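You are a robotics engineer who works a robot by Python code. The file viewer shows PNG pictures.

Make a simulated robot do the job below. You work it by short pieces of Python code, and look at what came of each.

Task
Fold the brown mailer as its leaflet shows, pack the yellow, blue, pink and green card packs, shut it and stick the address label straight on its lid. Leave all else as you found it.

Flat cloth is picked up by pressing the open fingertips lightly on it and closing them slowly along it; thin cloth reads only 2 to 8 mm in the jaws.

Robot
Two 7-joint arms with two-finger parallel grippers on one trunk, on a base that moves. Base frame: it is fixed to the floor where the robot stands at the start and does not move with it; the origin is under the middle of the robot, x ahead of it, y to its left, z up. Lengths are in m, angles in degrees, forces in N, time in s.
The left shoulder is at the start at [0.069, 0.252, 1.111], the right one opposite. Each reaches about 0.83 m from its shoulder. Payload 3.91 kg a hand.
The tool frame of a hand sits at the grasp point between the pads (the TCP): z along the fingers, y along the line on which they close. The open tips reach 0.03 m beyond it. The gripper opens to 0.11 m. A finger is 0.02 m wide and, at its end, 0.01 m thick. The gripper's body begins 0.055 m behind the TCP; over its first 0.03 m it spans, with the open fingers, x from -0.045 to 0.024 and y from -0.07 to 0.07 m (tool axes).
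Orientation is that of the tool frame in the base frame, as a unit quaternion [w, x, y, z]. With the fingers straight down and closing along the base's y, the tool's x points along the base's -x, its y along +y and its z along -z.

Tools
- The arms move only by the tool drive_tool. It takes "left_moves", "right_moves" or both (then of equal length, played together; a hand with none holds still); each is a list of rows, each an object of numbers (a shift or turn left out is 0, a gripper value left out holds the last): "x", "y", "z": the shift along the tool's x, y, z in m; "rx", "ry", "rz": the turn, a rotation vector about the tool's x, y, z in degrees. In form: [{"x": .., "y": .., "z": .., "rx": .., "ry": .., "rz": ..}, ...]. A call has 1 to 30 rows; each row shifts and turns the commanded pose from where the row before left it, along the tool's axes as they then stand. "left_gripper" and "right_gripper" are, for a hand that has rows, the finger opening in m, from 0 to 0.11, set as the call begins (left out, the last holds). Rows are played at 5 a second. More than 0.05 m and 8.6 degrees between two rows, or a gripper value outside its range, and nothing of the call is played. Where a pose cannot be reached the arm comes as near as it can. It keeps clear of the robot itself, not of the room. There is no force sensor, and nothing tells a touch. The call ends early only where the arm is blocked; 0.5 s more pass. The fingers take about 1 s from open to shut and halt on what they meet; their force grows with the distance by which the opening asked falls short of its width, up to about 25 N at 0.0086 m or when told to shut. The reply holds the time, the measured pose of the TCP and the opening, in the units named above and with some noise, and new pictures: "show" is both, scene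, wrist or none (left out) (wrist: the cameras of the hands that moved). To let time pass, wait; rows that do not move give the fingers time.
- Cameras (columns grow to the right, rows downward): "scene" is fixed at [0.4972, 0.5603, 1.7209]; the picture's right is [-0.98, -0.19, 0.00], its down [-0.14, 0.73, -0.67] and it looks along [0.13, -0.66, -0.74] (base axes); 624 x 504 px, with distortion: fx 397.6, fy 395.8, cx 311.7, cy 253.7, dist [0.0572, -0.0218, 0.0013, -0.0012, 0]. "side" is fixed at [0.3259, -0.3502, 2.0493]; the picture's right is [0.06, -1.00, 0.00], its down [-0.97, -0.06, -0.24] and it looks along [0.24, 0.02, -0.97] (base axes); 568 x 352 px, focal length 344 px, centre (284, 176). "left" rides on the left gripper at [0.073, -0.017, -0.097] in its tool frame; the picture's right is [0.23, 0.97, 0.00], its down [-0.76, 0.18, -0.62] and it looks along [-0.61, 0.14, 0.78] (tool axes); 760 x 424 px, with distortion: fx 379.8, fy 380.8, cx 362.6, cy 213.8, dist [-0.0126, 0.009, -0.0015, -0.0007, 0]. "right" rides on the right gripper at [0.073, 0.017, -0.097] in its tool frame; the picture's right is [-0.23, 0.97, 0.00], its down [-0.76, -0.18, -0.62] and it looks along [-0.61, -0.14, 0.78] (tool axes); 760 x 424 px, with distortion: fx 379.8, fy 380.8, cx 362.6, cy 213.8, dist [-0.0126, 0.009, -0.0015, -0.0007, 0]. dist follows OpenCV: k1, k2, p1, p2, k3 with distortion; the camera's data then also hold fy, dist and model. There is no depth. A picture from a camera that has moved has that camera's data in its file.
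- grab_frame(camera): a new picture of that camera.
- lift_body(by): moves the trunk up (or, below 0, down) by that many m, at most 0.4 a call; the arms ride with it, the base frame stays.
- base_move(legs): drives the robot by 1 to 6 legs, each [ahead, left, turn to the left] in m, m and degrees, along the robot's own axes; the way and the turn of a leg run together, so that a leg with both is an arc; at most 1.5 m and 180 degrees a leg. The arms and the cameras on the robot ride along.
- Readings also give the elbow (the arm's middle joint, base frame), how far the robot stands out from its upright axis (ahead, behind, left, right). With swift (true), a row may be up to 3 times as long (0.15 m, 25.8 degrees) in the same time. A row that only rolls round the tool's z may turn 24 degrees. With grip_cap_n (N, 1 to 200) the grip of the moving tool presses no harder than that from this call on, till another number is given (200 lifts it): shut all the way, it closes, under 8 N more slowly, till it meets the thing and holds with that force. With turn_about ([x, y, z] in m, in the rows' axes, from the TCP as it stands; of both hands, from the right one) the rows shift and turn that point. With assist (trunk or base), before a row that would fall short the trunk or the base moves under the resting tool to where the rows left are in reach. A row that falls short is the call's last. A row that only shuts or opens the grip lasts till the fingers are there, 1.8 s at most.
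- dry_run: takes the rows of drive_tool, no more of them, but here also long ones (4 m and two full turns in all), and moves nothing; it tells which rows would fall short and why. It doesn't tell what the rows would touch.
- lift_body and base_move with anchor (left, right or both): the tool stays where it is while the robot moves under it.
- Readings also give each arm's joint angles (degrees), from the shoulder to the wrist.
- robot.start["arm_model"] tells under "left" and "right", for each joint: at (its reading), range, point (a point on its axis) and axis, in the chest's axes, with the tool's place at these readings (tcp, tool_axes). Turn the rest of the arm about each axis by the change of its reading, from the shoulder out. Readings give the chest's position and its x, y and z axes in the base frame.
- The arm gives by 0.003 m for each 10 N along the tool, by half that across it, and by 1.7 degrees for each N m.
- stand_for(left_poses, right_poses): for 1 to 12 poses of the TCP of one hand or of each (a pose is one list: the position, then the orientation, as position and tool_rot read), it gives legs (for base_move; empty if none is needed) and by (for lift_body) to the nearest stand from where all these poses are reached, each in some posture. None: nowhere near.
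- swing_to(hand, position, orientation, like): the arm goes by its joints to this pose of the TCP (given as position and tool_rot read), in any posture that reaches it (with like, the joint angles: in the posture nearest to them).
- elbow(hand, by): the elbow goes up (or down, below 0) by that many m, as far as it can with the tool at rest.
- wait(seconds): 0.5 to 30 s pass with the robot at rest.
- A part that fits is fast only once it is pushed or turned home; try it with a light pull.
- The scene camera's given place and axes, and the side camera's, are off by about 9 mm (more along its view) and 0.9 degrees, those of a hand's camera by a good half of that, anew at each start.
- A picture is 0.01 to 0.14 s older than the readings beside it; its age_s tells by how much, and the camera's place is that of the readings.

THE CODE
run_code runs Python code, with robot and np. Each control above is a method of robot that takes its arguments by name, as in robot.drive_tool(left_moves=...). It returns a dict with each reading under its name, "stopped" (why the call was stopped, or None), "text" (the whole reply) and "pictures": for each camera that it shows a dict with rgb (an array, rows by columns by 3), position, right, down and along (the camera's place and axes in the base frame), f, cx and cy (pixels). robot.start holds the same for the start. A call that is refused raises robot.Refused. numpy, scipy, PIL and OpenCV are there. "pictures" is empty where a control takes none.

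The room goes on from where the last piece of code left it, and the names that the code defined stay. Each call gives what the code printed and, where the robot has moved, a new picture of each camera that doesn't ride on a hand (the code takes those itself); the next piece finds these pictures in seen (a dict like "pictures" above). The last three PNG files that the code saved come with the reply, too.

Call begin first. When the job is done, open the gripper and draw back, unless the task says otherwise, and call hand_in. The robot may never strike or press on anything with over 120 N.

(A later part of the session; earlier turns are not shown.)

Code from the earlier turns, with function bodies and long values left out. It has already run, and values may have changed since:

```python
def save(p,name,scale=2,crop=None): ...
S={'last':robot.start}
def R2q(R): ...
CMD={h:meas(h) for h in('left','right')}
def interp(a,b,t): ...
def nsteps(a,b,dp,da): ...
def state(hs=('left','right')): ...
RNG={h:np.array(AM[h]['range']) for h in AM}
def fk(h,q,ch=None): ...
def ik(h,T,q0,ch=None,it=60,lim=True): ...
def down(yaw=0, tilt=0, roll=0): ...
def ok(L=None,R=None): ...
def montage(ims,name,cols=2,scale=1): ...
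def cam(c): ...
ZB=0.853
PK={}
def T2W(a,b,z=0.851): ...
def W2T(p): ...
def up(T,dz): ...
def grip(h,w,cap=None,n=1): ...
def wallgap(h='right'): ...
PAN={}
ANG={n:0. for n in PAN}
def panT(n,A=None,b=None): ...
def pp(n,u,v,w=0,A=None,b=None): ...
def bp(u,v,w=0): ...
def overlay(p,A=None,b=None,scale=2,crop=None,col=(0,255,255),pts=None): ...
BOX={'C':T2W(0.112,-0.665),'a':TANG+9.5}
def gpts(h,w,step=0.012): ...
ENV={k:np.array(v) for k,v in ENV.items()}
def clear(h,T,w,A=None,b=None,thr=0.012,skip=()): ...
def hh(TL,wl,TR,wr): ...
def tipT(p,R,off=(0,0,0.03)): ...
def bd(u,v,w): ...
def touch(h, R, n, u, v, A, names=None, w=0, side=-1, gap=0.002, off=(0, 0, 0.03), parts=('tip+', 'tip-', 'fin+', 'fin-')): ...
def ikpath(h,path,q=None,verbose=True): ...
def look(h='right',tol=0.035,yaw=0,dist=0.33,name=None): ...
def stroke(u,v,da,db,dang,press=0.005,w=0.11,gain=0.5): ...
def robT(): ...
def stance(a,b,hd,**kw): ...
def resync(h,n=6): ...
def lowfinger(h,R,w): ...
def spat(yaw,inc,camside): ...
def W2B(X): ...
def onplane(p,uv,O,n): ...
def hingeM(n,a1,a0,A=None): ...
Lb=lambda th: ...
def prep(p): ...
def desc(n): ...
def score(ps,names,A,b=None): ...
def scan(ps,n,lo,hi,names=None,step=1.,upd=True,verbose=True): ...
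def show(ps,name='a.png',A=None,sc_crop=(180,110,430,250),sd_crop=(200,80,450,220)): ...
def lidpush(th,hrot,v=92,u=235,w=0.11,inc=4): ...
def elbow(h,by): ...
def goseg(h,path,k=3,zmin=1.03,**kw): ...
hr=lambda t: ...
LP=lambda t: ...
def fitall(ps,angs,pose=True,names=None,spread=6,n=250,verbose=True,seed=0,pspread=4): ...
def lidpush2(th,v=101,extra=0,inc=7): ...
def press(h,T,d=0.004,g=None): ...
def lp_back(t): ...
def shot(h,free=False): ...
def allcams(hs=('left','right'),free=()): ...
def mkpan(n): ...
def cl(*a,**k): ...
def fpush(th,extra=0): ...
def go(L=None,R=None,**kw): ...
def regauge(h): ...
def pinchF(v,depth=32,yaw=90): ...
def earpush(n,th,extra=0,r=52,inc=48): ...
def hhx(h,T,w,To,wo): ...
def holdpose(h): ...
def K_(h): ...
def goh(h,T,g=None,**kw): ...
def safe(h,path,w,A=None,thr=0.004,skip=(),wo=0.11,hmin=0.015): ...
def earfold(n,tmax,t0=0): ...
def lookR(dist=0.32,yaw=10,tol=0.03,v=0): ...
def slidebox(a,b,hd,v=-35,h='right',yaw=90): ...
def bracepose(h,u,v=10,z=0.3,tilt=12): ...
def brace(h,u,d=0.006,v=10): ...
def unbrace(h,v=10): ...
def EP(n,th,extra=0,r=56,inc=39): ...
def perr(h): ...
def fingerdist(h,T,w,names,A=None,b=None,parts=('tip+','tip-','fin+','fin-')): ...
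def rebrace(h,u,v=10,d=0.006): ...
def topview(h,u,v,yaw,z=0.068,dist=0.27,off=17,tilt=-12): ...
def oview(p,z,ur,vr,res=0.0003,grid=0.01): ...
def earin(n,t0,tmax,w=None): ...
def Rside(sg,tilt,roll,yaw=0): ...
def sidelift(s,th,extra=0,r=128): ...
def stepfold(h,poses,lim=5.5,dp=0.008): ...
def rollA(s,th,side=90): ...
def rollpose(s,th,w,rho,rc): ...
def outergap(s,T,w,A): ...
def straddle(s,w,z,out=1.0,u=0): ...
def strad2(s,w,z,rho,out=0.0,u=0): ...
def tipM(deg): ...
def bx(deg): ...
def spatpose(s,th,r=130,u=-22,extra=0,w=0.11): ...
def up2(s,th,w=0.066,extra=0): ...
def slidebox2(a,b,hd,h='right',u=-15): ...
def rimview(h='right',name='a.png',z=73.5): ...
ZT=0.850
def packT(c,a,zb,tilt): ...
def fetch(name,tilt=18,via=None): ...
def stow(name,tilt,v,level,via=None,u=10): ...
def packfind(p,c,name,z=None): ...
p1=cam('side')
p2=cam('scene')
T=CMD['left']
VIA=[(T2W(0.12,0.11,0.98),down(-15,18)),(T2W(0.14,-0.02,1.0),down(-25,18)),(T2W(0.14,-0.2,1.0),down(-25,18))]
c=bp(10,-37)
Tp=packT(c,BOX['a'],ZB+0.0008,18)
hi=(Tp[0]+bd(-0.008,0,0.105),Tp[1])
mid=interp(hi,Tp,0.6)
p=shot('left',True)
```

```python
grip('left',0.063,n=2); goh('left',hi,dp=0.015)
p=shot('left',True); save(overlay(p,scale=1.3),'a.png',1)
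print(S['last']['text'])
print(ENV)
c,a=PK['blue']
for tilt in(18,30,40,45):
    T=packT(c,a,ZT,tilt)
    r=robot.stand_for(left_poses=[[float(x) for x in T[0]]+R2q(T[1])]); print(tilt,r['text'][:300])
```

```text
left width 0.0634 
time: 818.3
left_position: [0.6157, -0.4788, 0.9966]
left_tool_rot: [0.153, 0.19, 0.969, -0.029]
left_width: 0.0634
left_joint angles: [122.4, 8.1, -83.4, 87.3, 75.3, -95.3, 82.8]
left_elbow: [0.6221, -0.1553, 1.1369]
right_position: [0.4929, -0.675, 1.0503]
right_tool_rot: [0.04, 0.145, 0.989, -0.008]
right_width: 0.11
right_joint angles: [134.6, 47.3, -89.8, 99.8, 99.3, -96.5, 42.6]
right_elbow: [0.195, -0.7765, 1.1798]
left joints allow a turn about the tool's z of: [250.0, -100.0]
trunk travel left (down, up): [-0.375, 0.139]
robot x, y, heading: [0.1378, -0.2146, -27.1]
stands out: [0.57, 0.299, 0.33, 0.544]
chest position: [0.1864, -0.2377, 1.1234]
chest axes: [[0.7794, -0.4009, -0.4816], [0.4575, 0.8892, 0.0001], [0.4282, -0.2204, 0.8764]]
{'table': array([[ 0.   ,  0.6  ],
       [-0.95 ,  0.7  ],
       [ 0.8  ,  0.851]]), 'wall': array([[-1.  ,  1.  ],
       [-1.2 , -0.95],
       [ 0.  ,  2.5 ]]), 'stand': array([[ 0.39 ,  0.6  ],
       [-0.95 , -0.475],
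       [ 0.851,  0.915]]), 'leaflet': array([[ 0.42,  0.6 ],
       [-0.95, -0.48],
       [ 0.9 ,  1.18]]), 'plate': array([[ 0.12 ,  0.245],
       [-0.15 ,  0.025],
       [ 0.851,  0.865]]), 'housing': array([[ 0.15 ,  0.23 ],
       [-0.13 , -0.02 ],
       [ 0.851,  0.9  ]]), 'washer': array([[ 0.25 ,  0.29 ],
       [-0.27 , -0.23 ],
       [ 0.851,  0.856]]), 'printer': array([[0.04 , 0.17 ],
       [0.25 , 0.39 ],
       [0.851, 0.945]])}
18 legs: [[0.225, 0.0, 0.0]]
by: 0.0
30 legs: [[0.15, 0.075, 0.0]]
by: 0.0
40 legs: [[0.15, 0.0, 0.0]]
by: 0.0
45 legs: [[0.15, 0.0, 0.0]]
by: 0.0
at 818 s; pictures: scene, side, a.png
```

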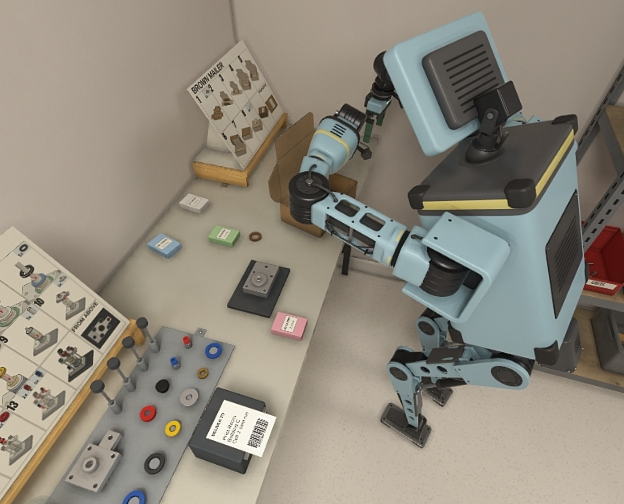

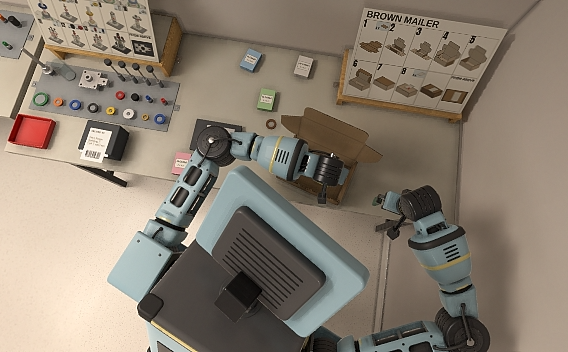

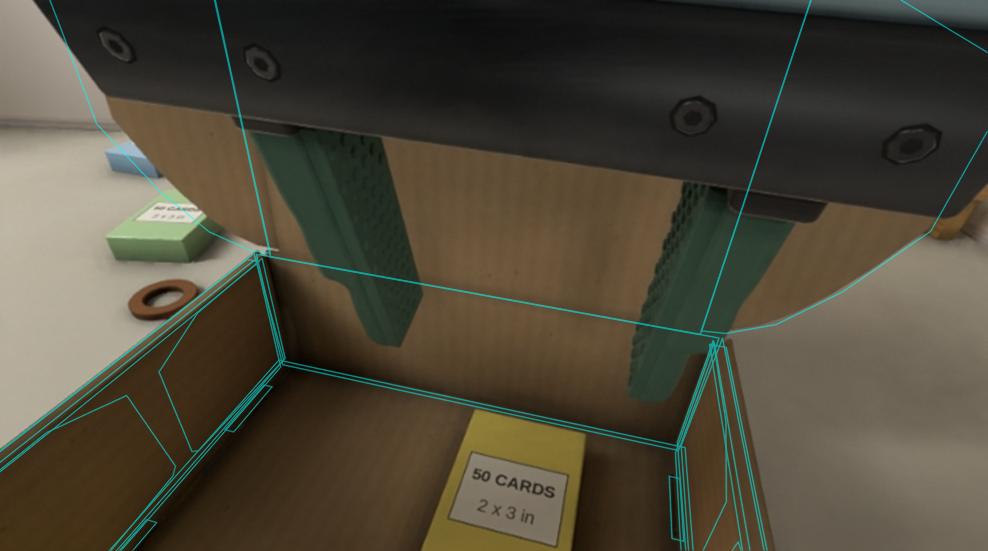

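```python
print(RNG['left'])
w=[(T2W(0.13,-0.22,1.02),down(-25,18)),(T2W(0.18,-0.12,1.02),down(-22,22))]
if safe('left',w,0.08):
    goh('left',w,0.08)
    stance(-0.28,-0.215,-20.3,anchor='right')
    state(); print(W2T(CMD['left'][0]),W2T(CMD['right'][0]))
    c,a=PK['blue']
    for tilt in(18,22,26,30):
        T=packT(c,a,ZT,tilt); pre=(T[0]-T[1][:,2]*0.035+[0,0,0.02],T[1])
        print(tilt,safe('left',[up(pre,0.04),pre],0.08),ok(L=[up(pre,0.04),pre,T]))
```

```text
[[ -66.  170.]
 [ -23.  147.]
 [-147.  147.]
 [   2.  144.]
 [-164.  164.]
 [-115.  115.]
 [-172.  172.]]
None [ -0.282  -0.211 -20.306] wall gap 0.146
left p [ 0.8728 -0.105   1.022 ] err mm [-0.  0.  0.] deg [-0.  0.  0.] w 0.0793 q [118.4, 67.1, -74.4, 118.4, 79.0, -91.5, 55.0] elb [0.7244, 0.207, 1.1226]
right p [ 0.4944 -0.673   1.0513] err mm [0. 0. 0.] deg [ 0. -0. -0.] w 0.11 q [135.3, 70.7, -85.8, 120.3, 101.8, -100.8, 40.5] elb [0.1994, -0.7652, 1.1576]
[ 0.3085 -0.069   1.022 ] [-0.0001 -0.6778  1.0513]
18 True True
22 True True
26 True True
30 True True
at 828 s; pictures: scene, side
```

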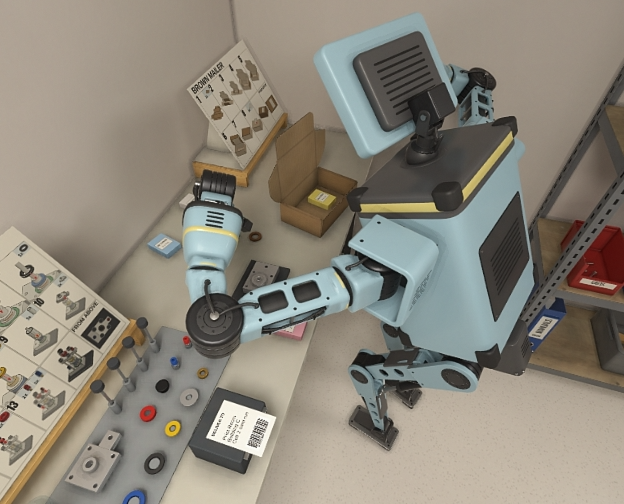

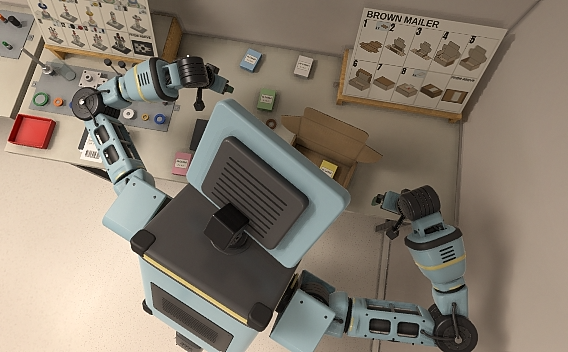

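```python
t=fetch('blue',20); print(t); state(('left',))
p=shot('left',True); save(p['rgb'][::-1,::-1].copy(),'a.png',1)
c=bp(10,37); Tp=packT(c,BOX['a'],ZB+0.0008,20); hi=(Tp[0]+bd(-0.008,0,0.105),Tp[1])
via=[(T2W(0.45,-0.10,0.99),down(-22,20)),(T2W(0.25,-0.15,1.0),down(-22,20)),(T2W(0.13,-0.25,1.0),down(-25,20))]
print(safe('left',via+[hi,Tp],0.062)); ikpath('left',via+[hi,Tp]);
```

```text
blue (array([-0.0009,  0.0051,  0.    ]), np.float64(-1.4), (0.0437, 0.0318))
left width 0.0547 
20
left p [ 1.0516 -0.177   0.9364] err mm [-1.   2.5 -0.4] deg [0.1 0.1 0.1] w 0.0547 q [112.5, 41.1, -78.6, 66.3, 73.2, -77.6, 29.0] elb [0.7786, 0.0658, 1.092]
True
True [116.  49. -77.  82.  75. -85.  36.] elbow [0.18 0.14 1.11]
True [117.  55. -76. 126.  77. -95.  73.] elbow [0.16 0.17 1.12]
True [ 119.   33.  -77.  134.   80. -103.  100.] elbow [0.2  0.04 1.13]
True [ 121.    6.  -82.  107.   75. -102.  103.] elbow [ 0.19 -0.11  1.13]
True [112.   7. -92. 107.  63. -94. 104.] elbow [ 0.19 -0.1   1.08]
at 834 s; pictures: scene, side, a.png
```

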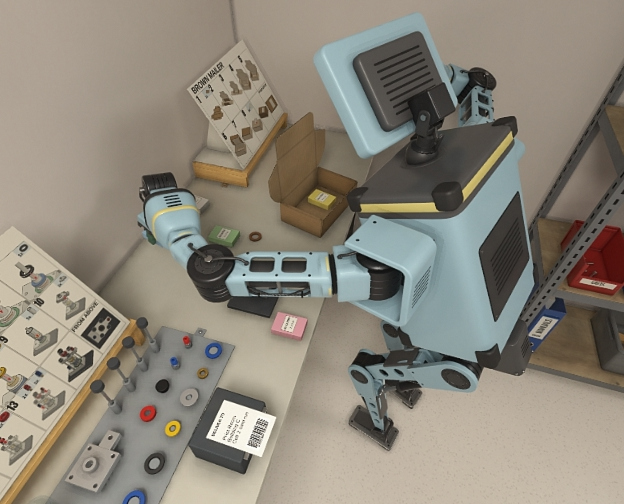

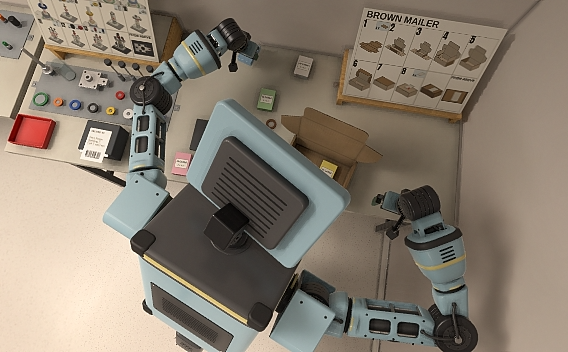

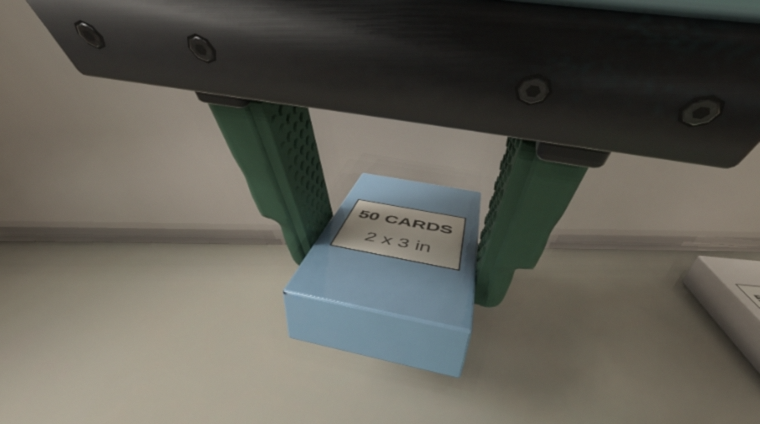

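```python
goh('left',via+[hi]); p0=shot('left',True); 
goh('left',up(Tp,0.035),dp=0.015); p=shot('left',True); state(('left',))
montage([overlay(p0,scale=1),overlay(p,scale=1)],'a.png',2)
save(overlay(cam('side'),scale=4,crop=(240,80,420,230)),'b.png',1)
```

```text
left p [ 0.6505 -0.4153  0.9256] err mm [-0.3 -1.2  0. ] deg [0.  0.  0.1] w 0.0547 q [117.1, 7.1, -90.7, 107.0, 69.1, -94.6, 104.2] elb [0.7525, -0.1265, 1.1081]
at 841 s; pictures: scene, side, a.png, b.png
```

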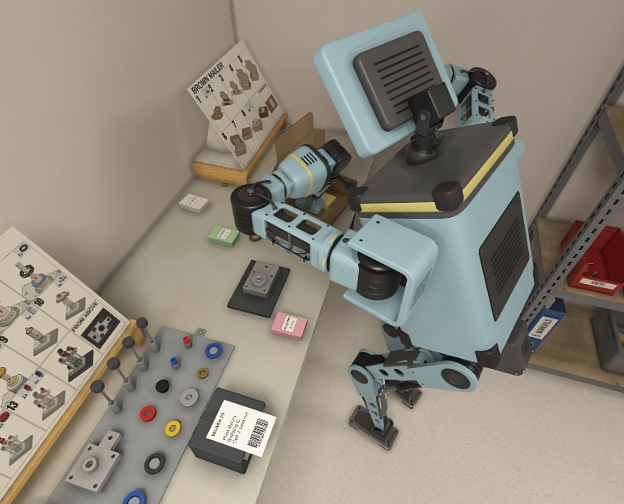

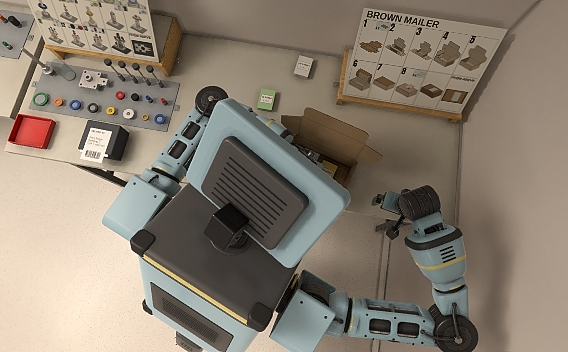

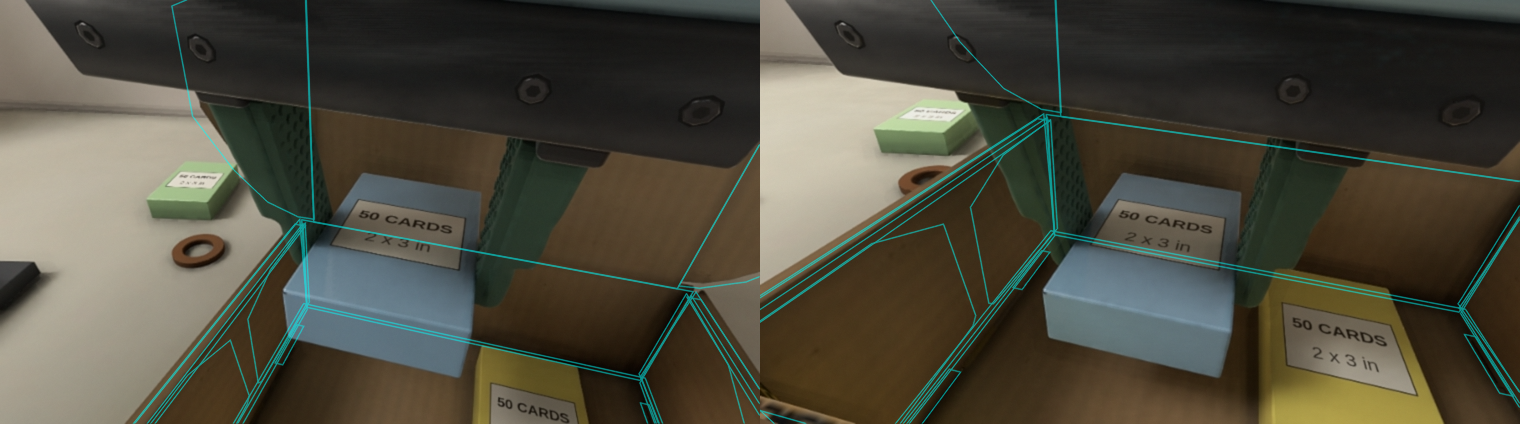

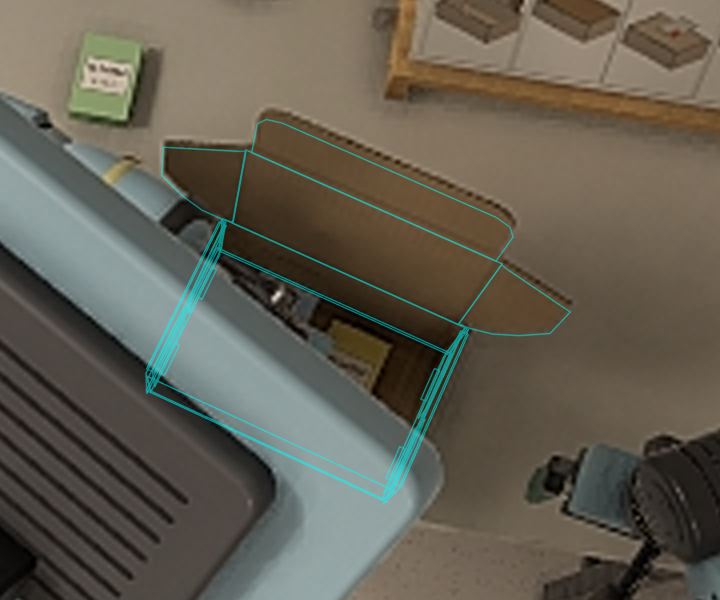

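```python
goh('left',up(Tp,0.012),dp=0.012); goh('left',Tp,dp=0.003); state(('left',))
grip('left',0.063,n=2); goh('left',hi,dp=0.015)
p=shot('left',True); save(overlay(p,scale=1.3),'a.png',1)
w=[(T2W(0.13,-0.25,1.02),down(-25,20)),(T2W(0.25,-0.13,1.02),down(-22,20))]
if safe('left',w,0.08):
    goh('left',w,0.08)
    stance(-0.408,-0.24,-20.3,anchor='right'); state(); print(W2T(CMD['left'][0]),W2T(CMD['right'][0]))
```

```text
left p [ 0.651  -0.414   0.8906] err mm [0.2 0.1 0. ] deg [0.  0.  0.1] w 0.0547 q [114.4, 7.2, -94.3, 106.7, 65.5, -91.8, 105.1] elb [0.7489, -0.1251, 1.0908]
left width 0.0637 
None [ -0.407  -0.243 -20.206] wall gap 0.148
left p [ 0.6789 -0.1727  1.0183] err mm [0. 0. 0.] deg [ 0.  0. -0.] w 0.0792 q [125.5, 59.7, -81.1, 126.7, 82.3, -93.5, 71.1] elb [0.6181, 0.157, 1.1411]
right p [ 0.496  -0.6744  1.0499] err mm [0.  0.1 0. ] deg [-0.  0.  0.] w 0.11 q [132.9, 49.3, -87.2, 98.5, 97.9, -98.4, 39.6] elb [0.1941, -0.7621, 1.1693]
[ 0.1239 -0.1592  1.0183] [ 0.0016 -0.679   1.0499]
at 855 s; pictures: scene, side, a.png
```

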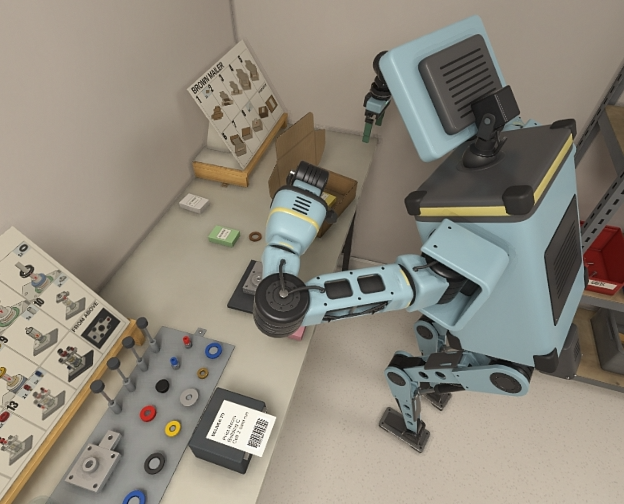

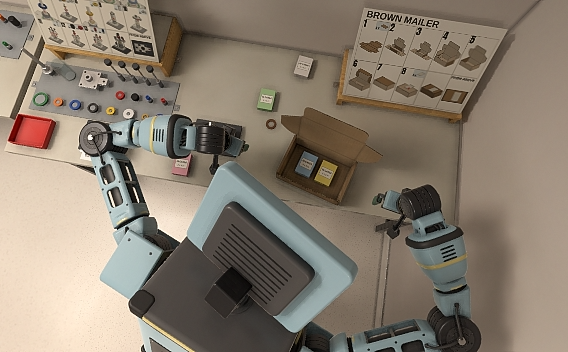

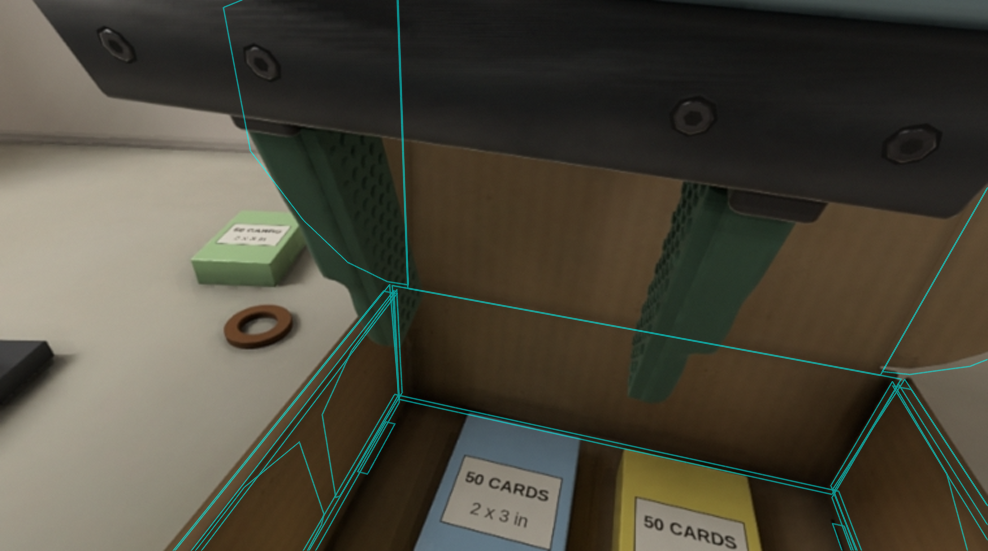

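```python
t=None
for tilt in(18,12,6):
    t=fetch('pink',tilt,via=[(T2W(0.12,-0.02,1.01),down(-15,10))])
    if t is not None or S['last']['left_width']<0.07: break
print(t); state(('left',))
p=shot('left',True); save(p['rgb'][::-1,::-1].copy(),'a.png',1)
```

```text
left hand would fall short: row 4, 5 (row 4: joint 4 at its end (1 is at the shoulder); short by 0.012 m and 1.0 degrees; the last pose is in reach with the trunk moved by 0.1 m; with assist the robot looks for a place from which the rows are in reach)
pink (array([-0.0017,  0.0008,  0.    ]), np.float64(0.0), (0.0437, 0.0319))
left width 0.0546 
12
left p [0.6302 0.0247 0.9349] err mm [ 0.3  0.5 -1.6] deg [-0.2  0.2 -0.3] w 0.0545 q [111.4, 99.2, -79.8, 141.4, 82.3, -85.1, 62.8] elb [0.4539, 0.3076, 1.1201]
at 862 s; pictures: scene, side, a.png
```

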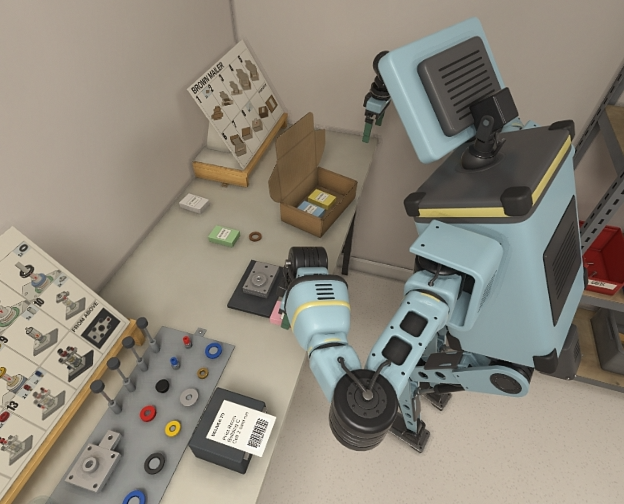

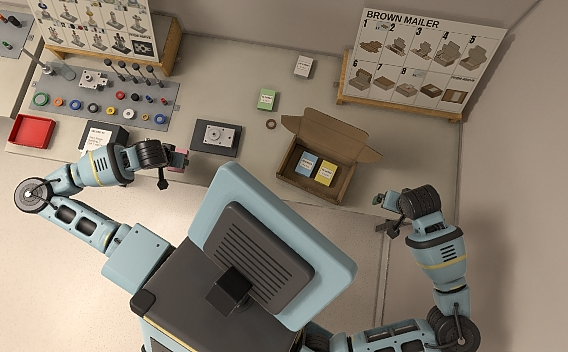

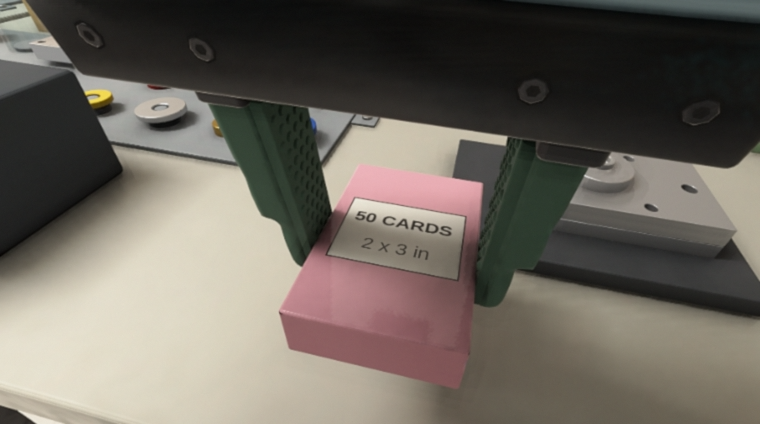

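```python
via=[(T2W(0.075,0.03,0.975),down(-10,10)),(T2W(0.12,-0.05,1.0),down(-20,12)),(T2W(0.13,-0.22,1.0),down(-25,12))]
print(stow('pink',12,-37,1,via))
p=shot('left',True); save(overlay(p,scale=1.3),'a.png',1)
```

```text
left p [ 0.6269 -0.4836  0.9122] err mm [ 0.3  0.6 -1.3] deg [-0.1 -0.  -0.3] w 0.0545 q [115.4, 3.4, -85.7, 77.2, 73.4, -90.5, 77.7] elb [0.6133, -0.1613, 1.088]
left width 0.0623 
True
at 872 s; pictures: scene, side, a.png
```

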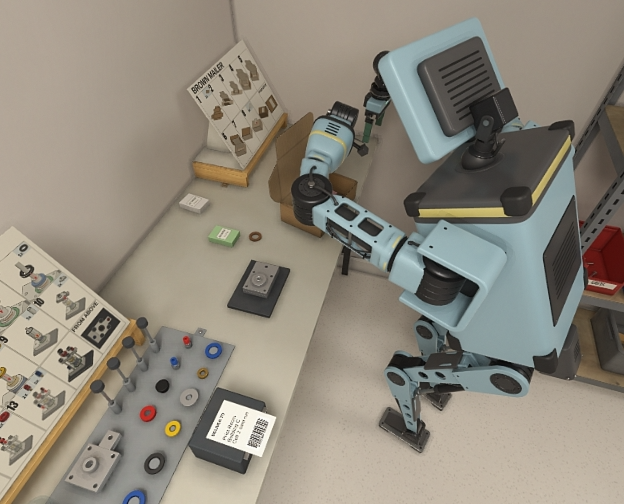

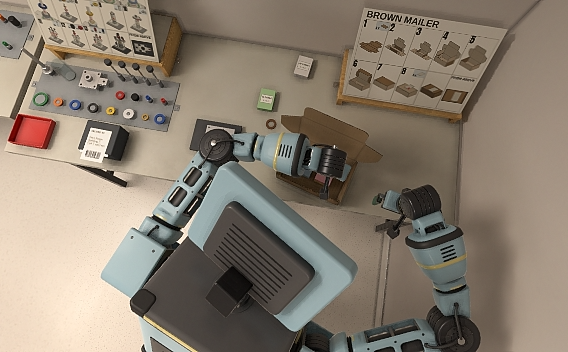

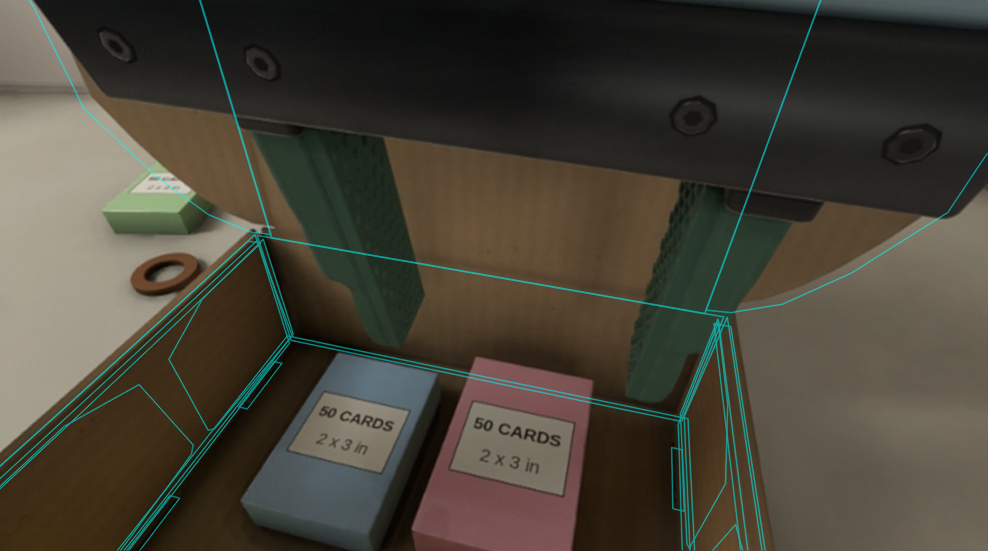

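```python
via=[(T2W(0.12,-0.22,1.01),down(-22,15)),(T2W(0.2,-0.14,1.02),down(-15,20)),(T2W(0.32,-0.17,1.01),down(-10,22))]
c,a=PK['green']; T=packT(c,a,ZT,22); pre=(T[0]-T[1][:,2]*0.035+[0,0,0.02],T[1])
for X in via+[up(pre,0.04),pre,T]: print(cl('left',X,0.08,thr=0.04))
ikpath('left',via+[up(pre,0.04),pre,T]);
t=fetch('green',22,via=via); print(t); state(('left',))
p=shot('left',True); save(p['rgb'][::-1,::-1].copy(),'a.png',1)
```

```text
[]
[]
[]
[('body2', 'dustL', 39.0), ('cam', 'dustL', 31.6)]
[('body2', 'dustL', 27.9), ('wrist', 'dustL', 32.7), ('cam', 'dustL', 31.3)]
[('body2', 'dustL', 37.1), ('wrist', 'dustL', 31.8), ('cam', 'dustL', 31.4), ('tip+', 'table', 4.0), ('fin+', 'table', 28.5), ('tip-', 'table', 4.0), ('fin-', 'table', 28.5)]
True [ 120.   47.  -75.  119.   83. -100.   75.] elbow [0.06 0.09 1.12]
True [120.  57. -75. 112.  78. -96.  64.] elbow [0.03 0.15 1.12]
True [120.  43. -77.  82.  71. -90.  53.] elbow [0.07 0.07 1.12]
True [118.  36. -79.  75.  68. -87.  56.] elbow [0.08 0.03 1.11]
True [114.  36. -80.  76.  66. -84.  57.] elbow [0.08 0.03 1.09]
True [110.  34. -82.  71.  64. -78.  56.] elbow [0.08 0.02 1.07]
green (array([0.0008, 0.0006, 0.    ]), np.float64(0.0), (0.0436, 0.0318))
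left width 0.0543 
22
left p [ 0.8914 -0.2557  0.9383] err mm [ 0.2 -0.7  1.6] deg [-0.   0.1 -0.3] w 0.0543 q [114.1, 34.9, -80.2, 71.9, 66.0, -82.5, 55.0] elb [0.6574, 0.0178, 1.0879]
at 881 s; pictures: scene, side, a.png
```

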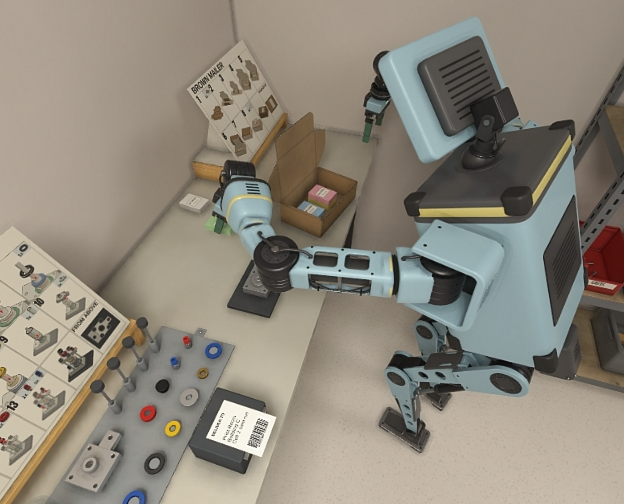

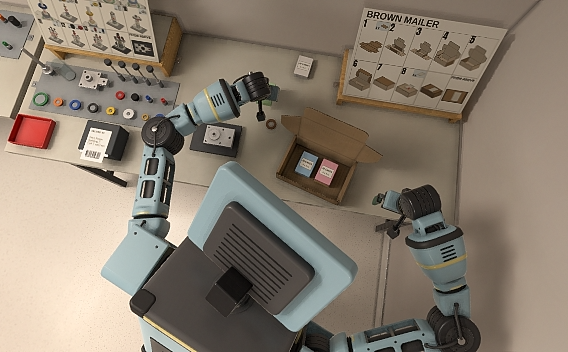

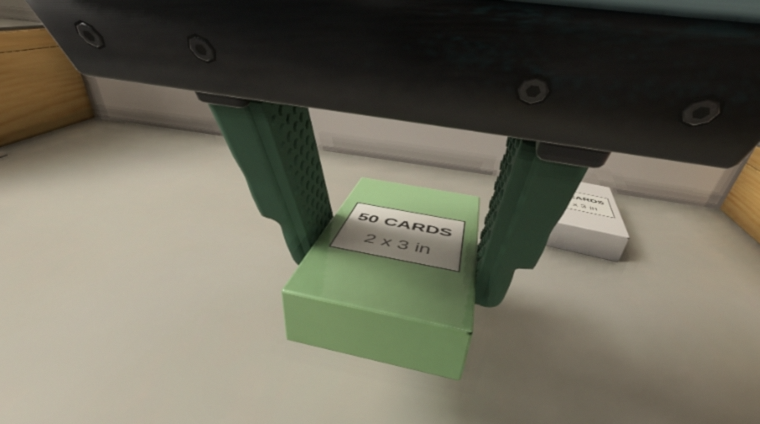

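```python
via=[(T2W(0.32,-0.16,1.0),down(-10,22)),(T2W(0.2,-0.13,1.01),down(-15,22)),(T2W(0.12,-0.22,1.0),down(-22,22))]
print(stow('green',22,37,1,via))
p=shot('left',True); save(overlay(p,scale=1.3),'a.png',1)
w=[(T2W(0.11,-0.25,1.03),down(-25,15)),(T2W(0.12,-0.12,1.03),down(-22,15))]
if safe('left',w,0.063): goh('left',w)
save(overlay(cam('side'),scale=4,crop=(240,80,420,230)),'b.png',1)
```

```text
left p [ 0.6492 -0.4135  0.9118] err mm [-0.7  0.2 -1.9] deg [0.2 0.2 0. ] w 0.0543 q [112.1, 17.5, -85.7, 97.9, 62.1, -91.0, 84.0] elb [0.644, -0.0847, 1.0769]
left width 0.0636 
True
at 893 s; pictures: scene, side, a.png, b.png
```

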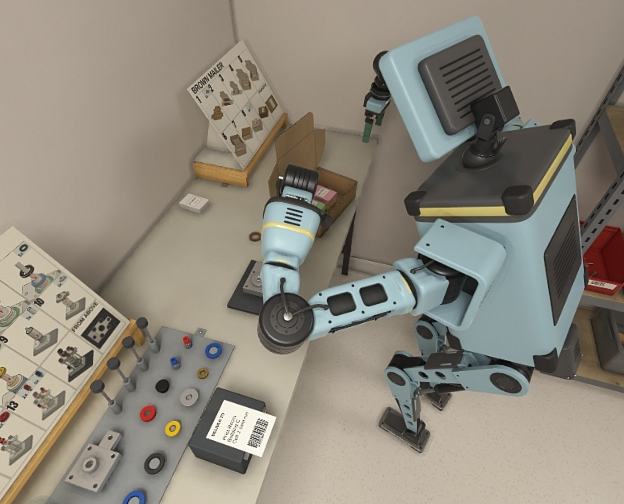

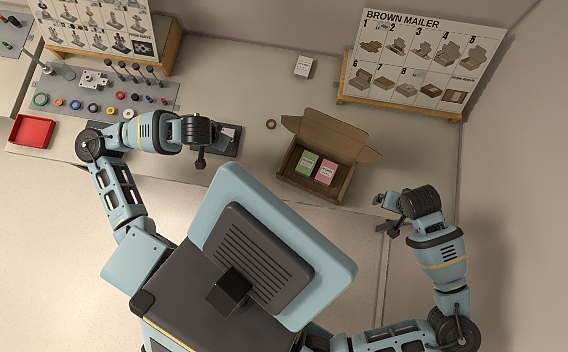

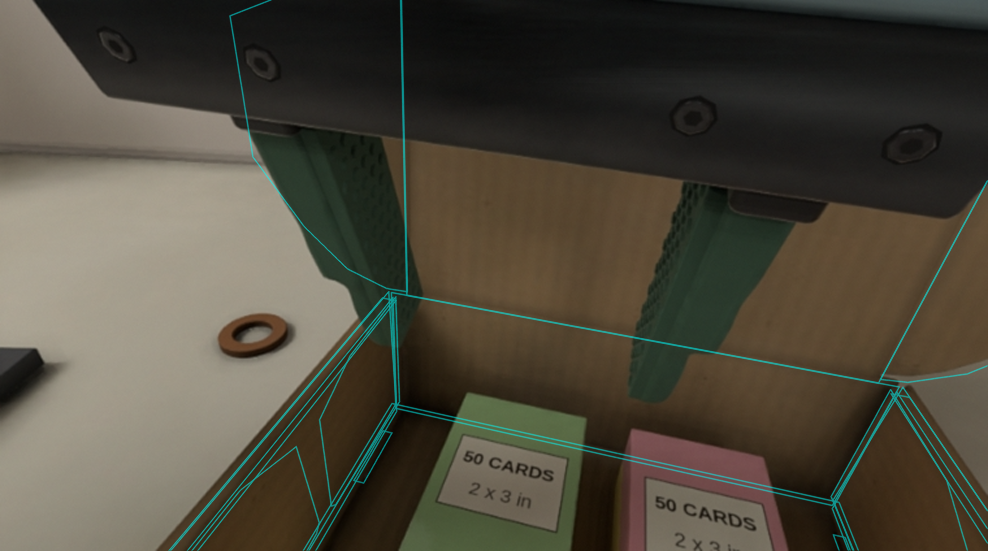

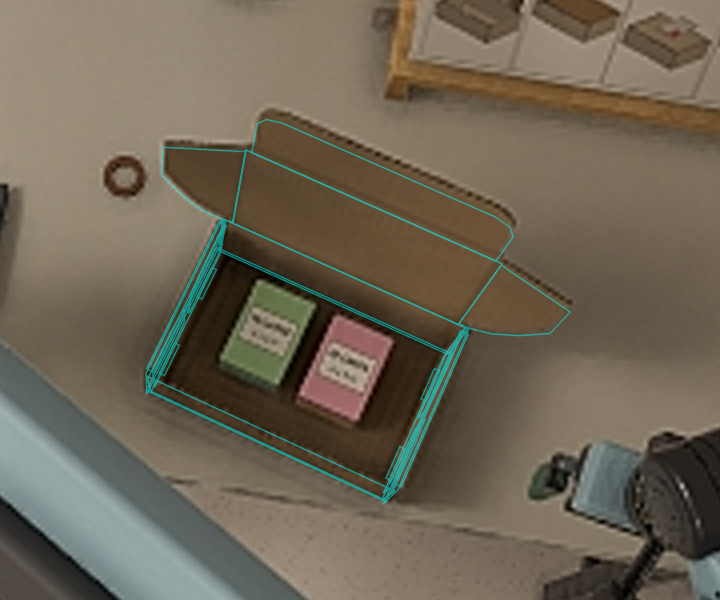

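```python
print({k:{kk:vv for kk,vv in v.items() if kk!='pts'} for k,v in PAN.items() if k in('lid','tuck','dustL','dustR','back')})
def dustT(n,ang,tilt,r=36,uf=236,A=None,flip=False):
    sg=1 if n=='dustL' else -1
    A=dict(A or ANG); A[n]=ang
    M=panT(n,A); er=M[1]@np.array([0,sg,0.]); eh=M[1]@np.array([1.,0,0])
    t=np.radians(tilt); z=-(np.sin(t)*er+np.cos(t)*eh); x=np.cos(t)*er-np.sin(t)*eh
    if flip: x=-x
    R=np.c_[x,np.cross(z,x),z]
    return tipT(pp(n,uf,sg*(105+r),0,A),R,(0,0,0.03)),A
for n in('dustL','dustR'):
  for tilt in(40,50,60):
    for ang in(0,60,128):
        T,A=dustT(n,ang,tilt); print(n,tilt,ang,np.round(W2T(T[0]),3),[c for c in cl('left',T,0.004,A,thr=0.02) if not(c[1]==n and c[0][:3] in('tip','fin'))])
```

```text
{'back': {'par': 'base', 'h0': array([ 0.074 ,  0.    , -0.0015]), 'hd': array([ 0., -1.,  0.]), 'poly': array([[ 0.074, -0.113,  0.   ],
       [ 0.074,  0.113,  0.   ],
       [ 0.148,  0.113,  0.   ],
       [ 0.148, -0.113,  0.   ]])}, 'lid': {'par': 'back', 'h0': array([ 0.148 ,  0.    , -0.0015]), 'hd': array([ 0., -1.,  0.]), 'poly': array([[ 0.148, -0.105,  0.   ],
       [ 0.148,  0.105,  0.   ],
       [ 0.292,  0.105,  0.   ],
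       [ 0.292, -0.105,  0.   ]])}, 'tuck': {'par': 'lid', 'h0': array([ 0.292 ,  0.    , -0.0015]), 'hd': array([ 0., -1.,  0.]), 'poly': array([[ 0.292, -0.1  ,  0.   ],
       [ 0.292,  0.1  ,  0.   ],
       [ 0.34 ,  0.1  ,  0.   ],
       [ 0.352,  0.094,  0.   ],
       [ 0.357,  0.082,  0.   ],
       [ 0.357, -0.082,  0.   ],
       [ 0.352, -0.094,  0.   ],
       [ 0.34 , -0.1  ,  0.   ]])}, 'dustL': {'par': 'lid', 'h0': array([ 0.    ,  0.105 , -0.0015]), 'hd': array([1., 0., 0.]), 'poly': array([[0.15 , 0.105, 0.   ],
       [0.151, 0.115, 0.   ],
       [0.16 , 0.133, 0.   ],
       [0.18 , 0.151, 0.   ],
       [0.21 , 0.169, 0.   ],
       [0.263, 0.169, 0.   ],
       [0.287, 0.11 , 0.   ],
       [0.29 , 0.105, 0.   ]])}, 'dustR': {'par': 'lid', 'h0': array([ 0.    , -0.105 , -0.0015]), 'hd': array([-1.,  0.,  0.]), 'poly': array([[ 0.15 , -0.105,  0.   ],
       [ 0.151, -0.115,  0.   ],
       [ 0.16 , -0.133,  0.   ],
       [ 0.18 , -0.151,  0.   ],
       [ 0.21 , -0.169,  0.   ],
       [ 0.263, -0.169,  0.   ],
       [ 0.287, -0.11 ,  0.   ],
       [ 0.29 , -0.105,  0.   ]])}}
dustL 40 0 [ 0.235 -0.305  1.036] []
dustL 40 60 [ 0.182 -0.32   1.038] []
dustL 40 128 [ 0.172 -0.381  1.038] [('tip-', 'lid', 12.6), ('body', 'tuck', -0.6)]
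dustL 50 0 [ 0.236 -0.301  1.033] []
dustL 50 60 [ 0.179 -0.318  1.035] []
dustL 50 128 [ 0.168 -0.383  1.035] [('tip-', 'lid', 13.7), ('body', 'tuck', 11.5)]
dustL 60 0 [ 0.237 -0.298  1.028] []
dustL 60 60 [ 0.177 -0.315  1.031] []
dustL 60 128 [ 0.165 -0.384  1.03 ] [('tip-', 'lid', 14.8)]
dustR 40 0 [ 0.15  -0.614  1.036] []
dustR 40 60 [ 0.112 -0.573  1.038] []
dustR 40 128 [ 0.135 -0.516  1.038] [('tip+', 'lid', 12.6), ('body', 'tuck', -0.6)]
dustR 50 0 [ 0.149 -0.617  1.033] []
dustR 50 60 [ 0.109 -0.574  1.035] []
dustR 50 128 [ 0.132 -0.513  1.035] [('tip+', 'lid', 13.8), ('body', 'tuck', 11.5)]
dustR 60 0 [ 0.148 -0.62   1.028] []
dustR 60 60 [ 0.106 -0.575  1.031] []
dustR 60 128 [ 0.13 -0.51  1.03] [('tip+', 'lid', 14.8)]
at 893 s; pictures: none, as the robot has not moved
```

```python
def sweepik(h,poses,q0=None,show=True):
    q=np.array(S['last'][h+'_joint angles']) if q0 is None else q0; out=[]
    prev=CMD[h]
    for T in poses:
        n=nsteps(prev,T,0.04,8)
        for j in range(n): q,k=ik(h,interp(prev,T,(j+1)/n),q)
        prev=T; mg=np.min(np.minimum(q-RNG[h][:,0],RNG[h][:,1]-q))
        out.append((k,mg,q.copy(),W2T(fk(h,q)[2][3])))
        if show: print('  ',k,round(mg),np.round(q),np.round(out[-1][3],2))
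    return out
for n,h in(('dustL','left'),('dustR','right'),('dustR','left'),('dustL','right')):
    for tilt in(50,60):
        print(n,h,tilt); angs=(10,40,70,100,128) if (n,h) in(('dustL','left'),('dustR','right')) else (128,100,70,40,0)
        sweepik(h,[dustT(n,a,tilt)[0] for a in angs])
```

```text
dustL left 50
   True 44 [104.  43. -58.  85. 108. -71. -37.] [0.06 0.07 1.06]
   True 35 [107.  50. -66. 109.  78. -59.  15.] [0.05 0.11 1.07]
   True 25 [111.  40. -72. 119.  50. -80.  61.] [0.07 0.06 1.08]
   True 8 [ 115.   23.  -76.  110.   41. -107.   88.] [ 0.08 -0.05  1.1 ]
   True 0 [ 127.    8.  -91.   88.   55. -115.  112.] [ 0.07 -0.13  1.16]
dustL left 60
   True 50 [ 98.  45. -55.  87. 114. -63. -43.] [0.05 0.09 1.04]
   True 30 [103.  54. -66. 114.  72. -46.  17.] [0.04 0.13 1.06]
   True 20 [104.  42. -69. 124.  36. -78.  64.] [0.06 0.07 1.05]
   True 4 [ 108.   22.  -74.  114.   25. -111.   85.] [ 0.08 -0.05  1.06]
   True 0 [ 130.    5. -100.   90.   53. -115.  117.] [ 0.06 -0.14  1.17]
dustR right 50
   True 39 [112.  36. -68.  68. 119. -76. -54.] [-0.22 -0.77  1.09]
   True 45 [116.  48. -77.  99.  95. -52.  -5.] [-0.27 -0.8   1.1 ]
   True 31 [122.  44. -85. 113.  60. -63.  52.] [-0.25 -0.79  1.13]
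   True 24 [125.  28. -87. 110.  49. -91.  86.] [-0.18 -0.73  1.14]
   True 5 [ 125.   11.  -89.   92.   50. -110.  104.] [-0.13 -0.65  1.15]
dustR right 60
   True 39 [106.  38. -64.  69. 125. -72. -59.] [-0.23 -0.77  1.06]
   True 41 [111.  52. -77. 103.  95. -40.  -7.] [-0.3  -0.81  1.09]
   True 25 [115.  47. -82. 119.  45. -59.  59.] [-0.27 -0.8   1.1 ]
   True 20 [117.  28. -84. 115.  33. -95.  86.] [-0.18 -0.73  1.1 ]
   True 0 [ 121.   10.  -89.   95.   38. -115.  104.] [-0.12 -0.64  1.12]
dustR left 50
   True 37 [115.  14. -77.  95.  52. -69.  51.] [ 0.08 -0.1   1.1 ]
   True 23 [118.  -0. -80.  88.  42. -91.  78.] [ 0.05 -0.18  1.11]
   True 3 [ 121.  -20.  -82.   58.   39. -105.   93.] [-0.02 -0.27  1.13]
   False 0 [ 125.  -23.  -90.    2.   46. -104.   94.] [-0.03 -0.28  1.14]
   False 0 [ 131.  -23. -113.    2.   87. -115.  129.] [-0.03 -0.28  1.16]
dustR left 60
   True 40 [112.  17. -78. 102.  39. -64.  58.] [ 0.08 -0.08  1.08]
   True 23 [114.   1. -81.  93.  28. -92.  81.] [ 0.05 -0.17  1.08]
   True 2 [ 116.  -21.  -82.   62.   25. -108.   92.] [-0.02 -0.27  1.1 ]
   False 0 [121. -23. -93.   2.  36. -99.  90.] [-0.03 -0.28  1.12]
   False 0 [ 129.  -23. -122.    2.   87. -115.  127.] [-0.03 -0.28  1.15]
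dustL right 50
   True 41 [123.  18. -86.  97.  63. -57.  45.] [-0.14 -0.69  1.13]
   True 28 [126.   5. -89.  94.  51. -79.  79.] [-0.11 -0.62  1.15]
   True 9 [127. -14. -90.  72.  51. -99.  97.] [-0.09 -0.51  1.16]
   False 0 [ 126.  -23.  -90.   41.   51. -113.  106.] [-0.1  -0.46  1.15]
   False 0 [ 131.  -23. -113.    9.   85. -115.  125.] [-0.1  -0.46  1.16]
dustL right 60
   True 41 [119.  21. -86. 103.  48. -51.  54.] [-0.16 -0.7   1.11]
   True 29 [120.   6. -87. 100.  34. -82.  82.] [-0.11 -0.63  1.12]
   True 9 [ 121.  -14.  -88.   76.   34. -105.   96.] [-0.09 -0.51  1.12]
   False 0 [ 124.  -23.  -93.   44.   43. -115.  107.] [-0.09 -0.46  1.13]
   False 0 [ 127.  -23. -121.    2.   79. -115.  119.] [-0.09 -0.46  1.14]
at 893 s; pictures: none, as the robot has not moved
```

```python
def back(T,d): return (T[0]-T[1][:,2]*d,T[1])
T0,_=dustT('dustR',0,50)
w=[(T2W(0.02,-0.70,1.08),down(15,25)),back(T0,0.075),back(T0,0.05)]
ikpath('right',w)
if safe('right',w,0.04):
    goh('right',w,0.04); state(('right',)); print(wallgap())
    p=shot('right',True); save(overlay(p,scale=1.6),'a.png',1)
```

```text
True [130.  58. -80. 101.  98. -83.   3.] elbow [-0.33 -0.82  1.15]
True [120.  29. -69.  43. 125. -96. -72.] elbow [-0.19 -0.74  1.13]
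True [118.  30. -70.  47. 125. -93. -70.] elbow [-0.19 -0.74  1.12]
right p [ 0.638  -0.6673  1.0681] err mm [ 1.6 -0.6  3.3] deg [ 0.1 -0.  -0.2] w 0.0399 q [119.5, 29.6, -68.4, 46.5, 124.5, -93.9, -69.8] elb [0.3031, -0.7145, 1.1146]
0.208
at 897 s; pictures: scene, side, a.png
```

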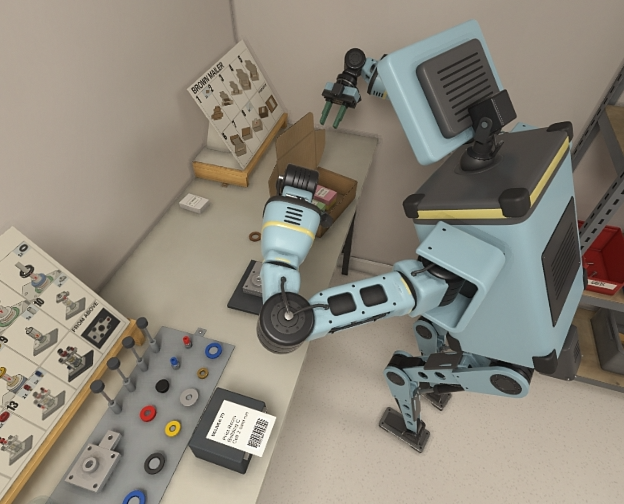

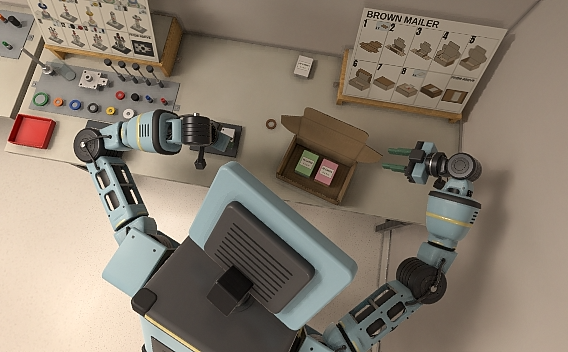

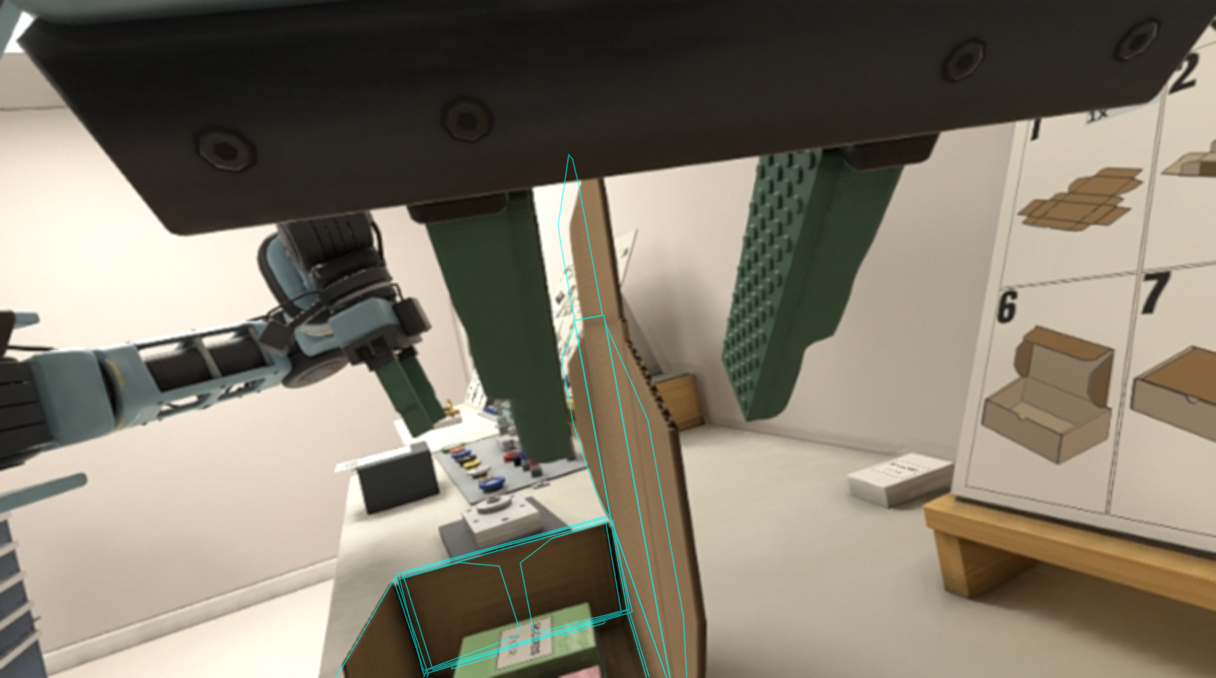

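```python
ANG['lid']=-2.2
im0=overlay(p,scale=1)
T0,_=dustT('dustR',0,50)
goh('right',back(T0,0.05)); goh('right',T0,dp=0.012); w=grip('right',0.0,cap=20,n=2)
p1=shot('right',True)
if 0.0<w<0.006:
    print(stepfold('right',[dustT('dustR',a,50)[0] for a in(10,20,30,40,50)])); state(('right',))
    p2=shot('right',True); A=dict(ANG,dustR=50)
    montage([im0,overlay(p1,scale=1),overlay(p2,A,scale=1)],'a.png',2)
    save(overlay(cam('side'),A,scale=4,crop=(240,80,420,230)),'b.png',1)
```

```text
right width 0.0022 
True
right p [ 0.622  -0.5964  1.0378] err mm [ 1.4 -1.5  1.7] deg [ 0.2  0.1 -0.1] w 0.0024 q [119.3, 47.4, -81.4, 102.5, 85.5, -52.7, 13.8] elb [0.2101, -0.7596, 1.1203]
at 906 s; pictures: scene, side, a.png, b.png
```

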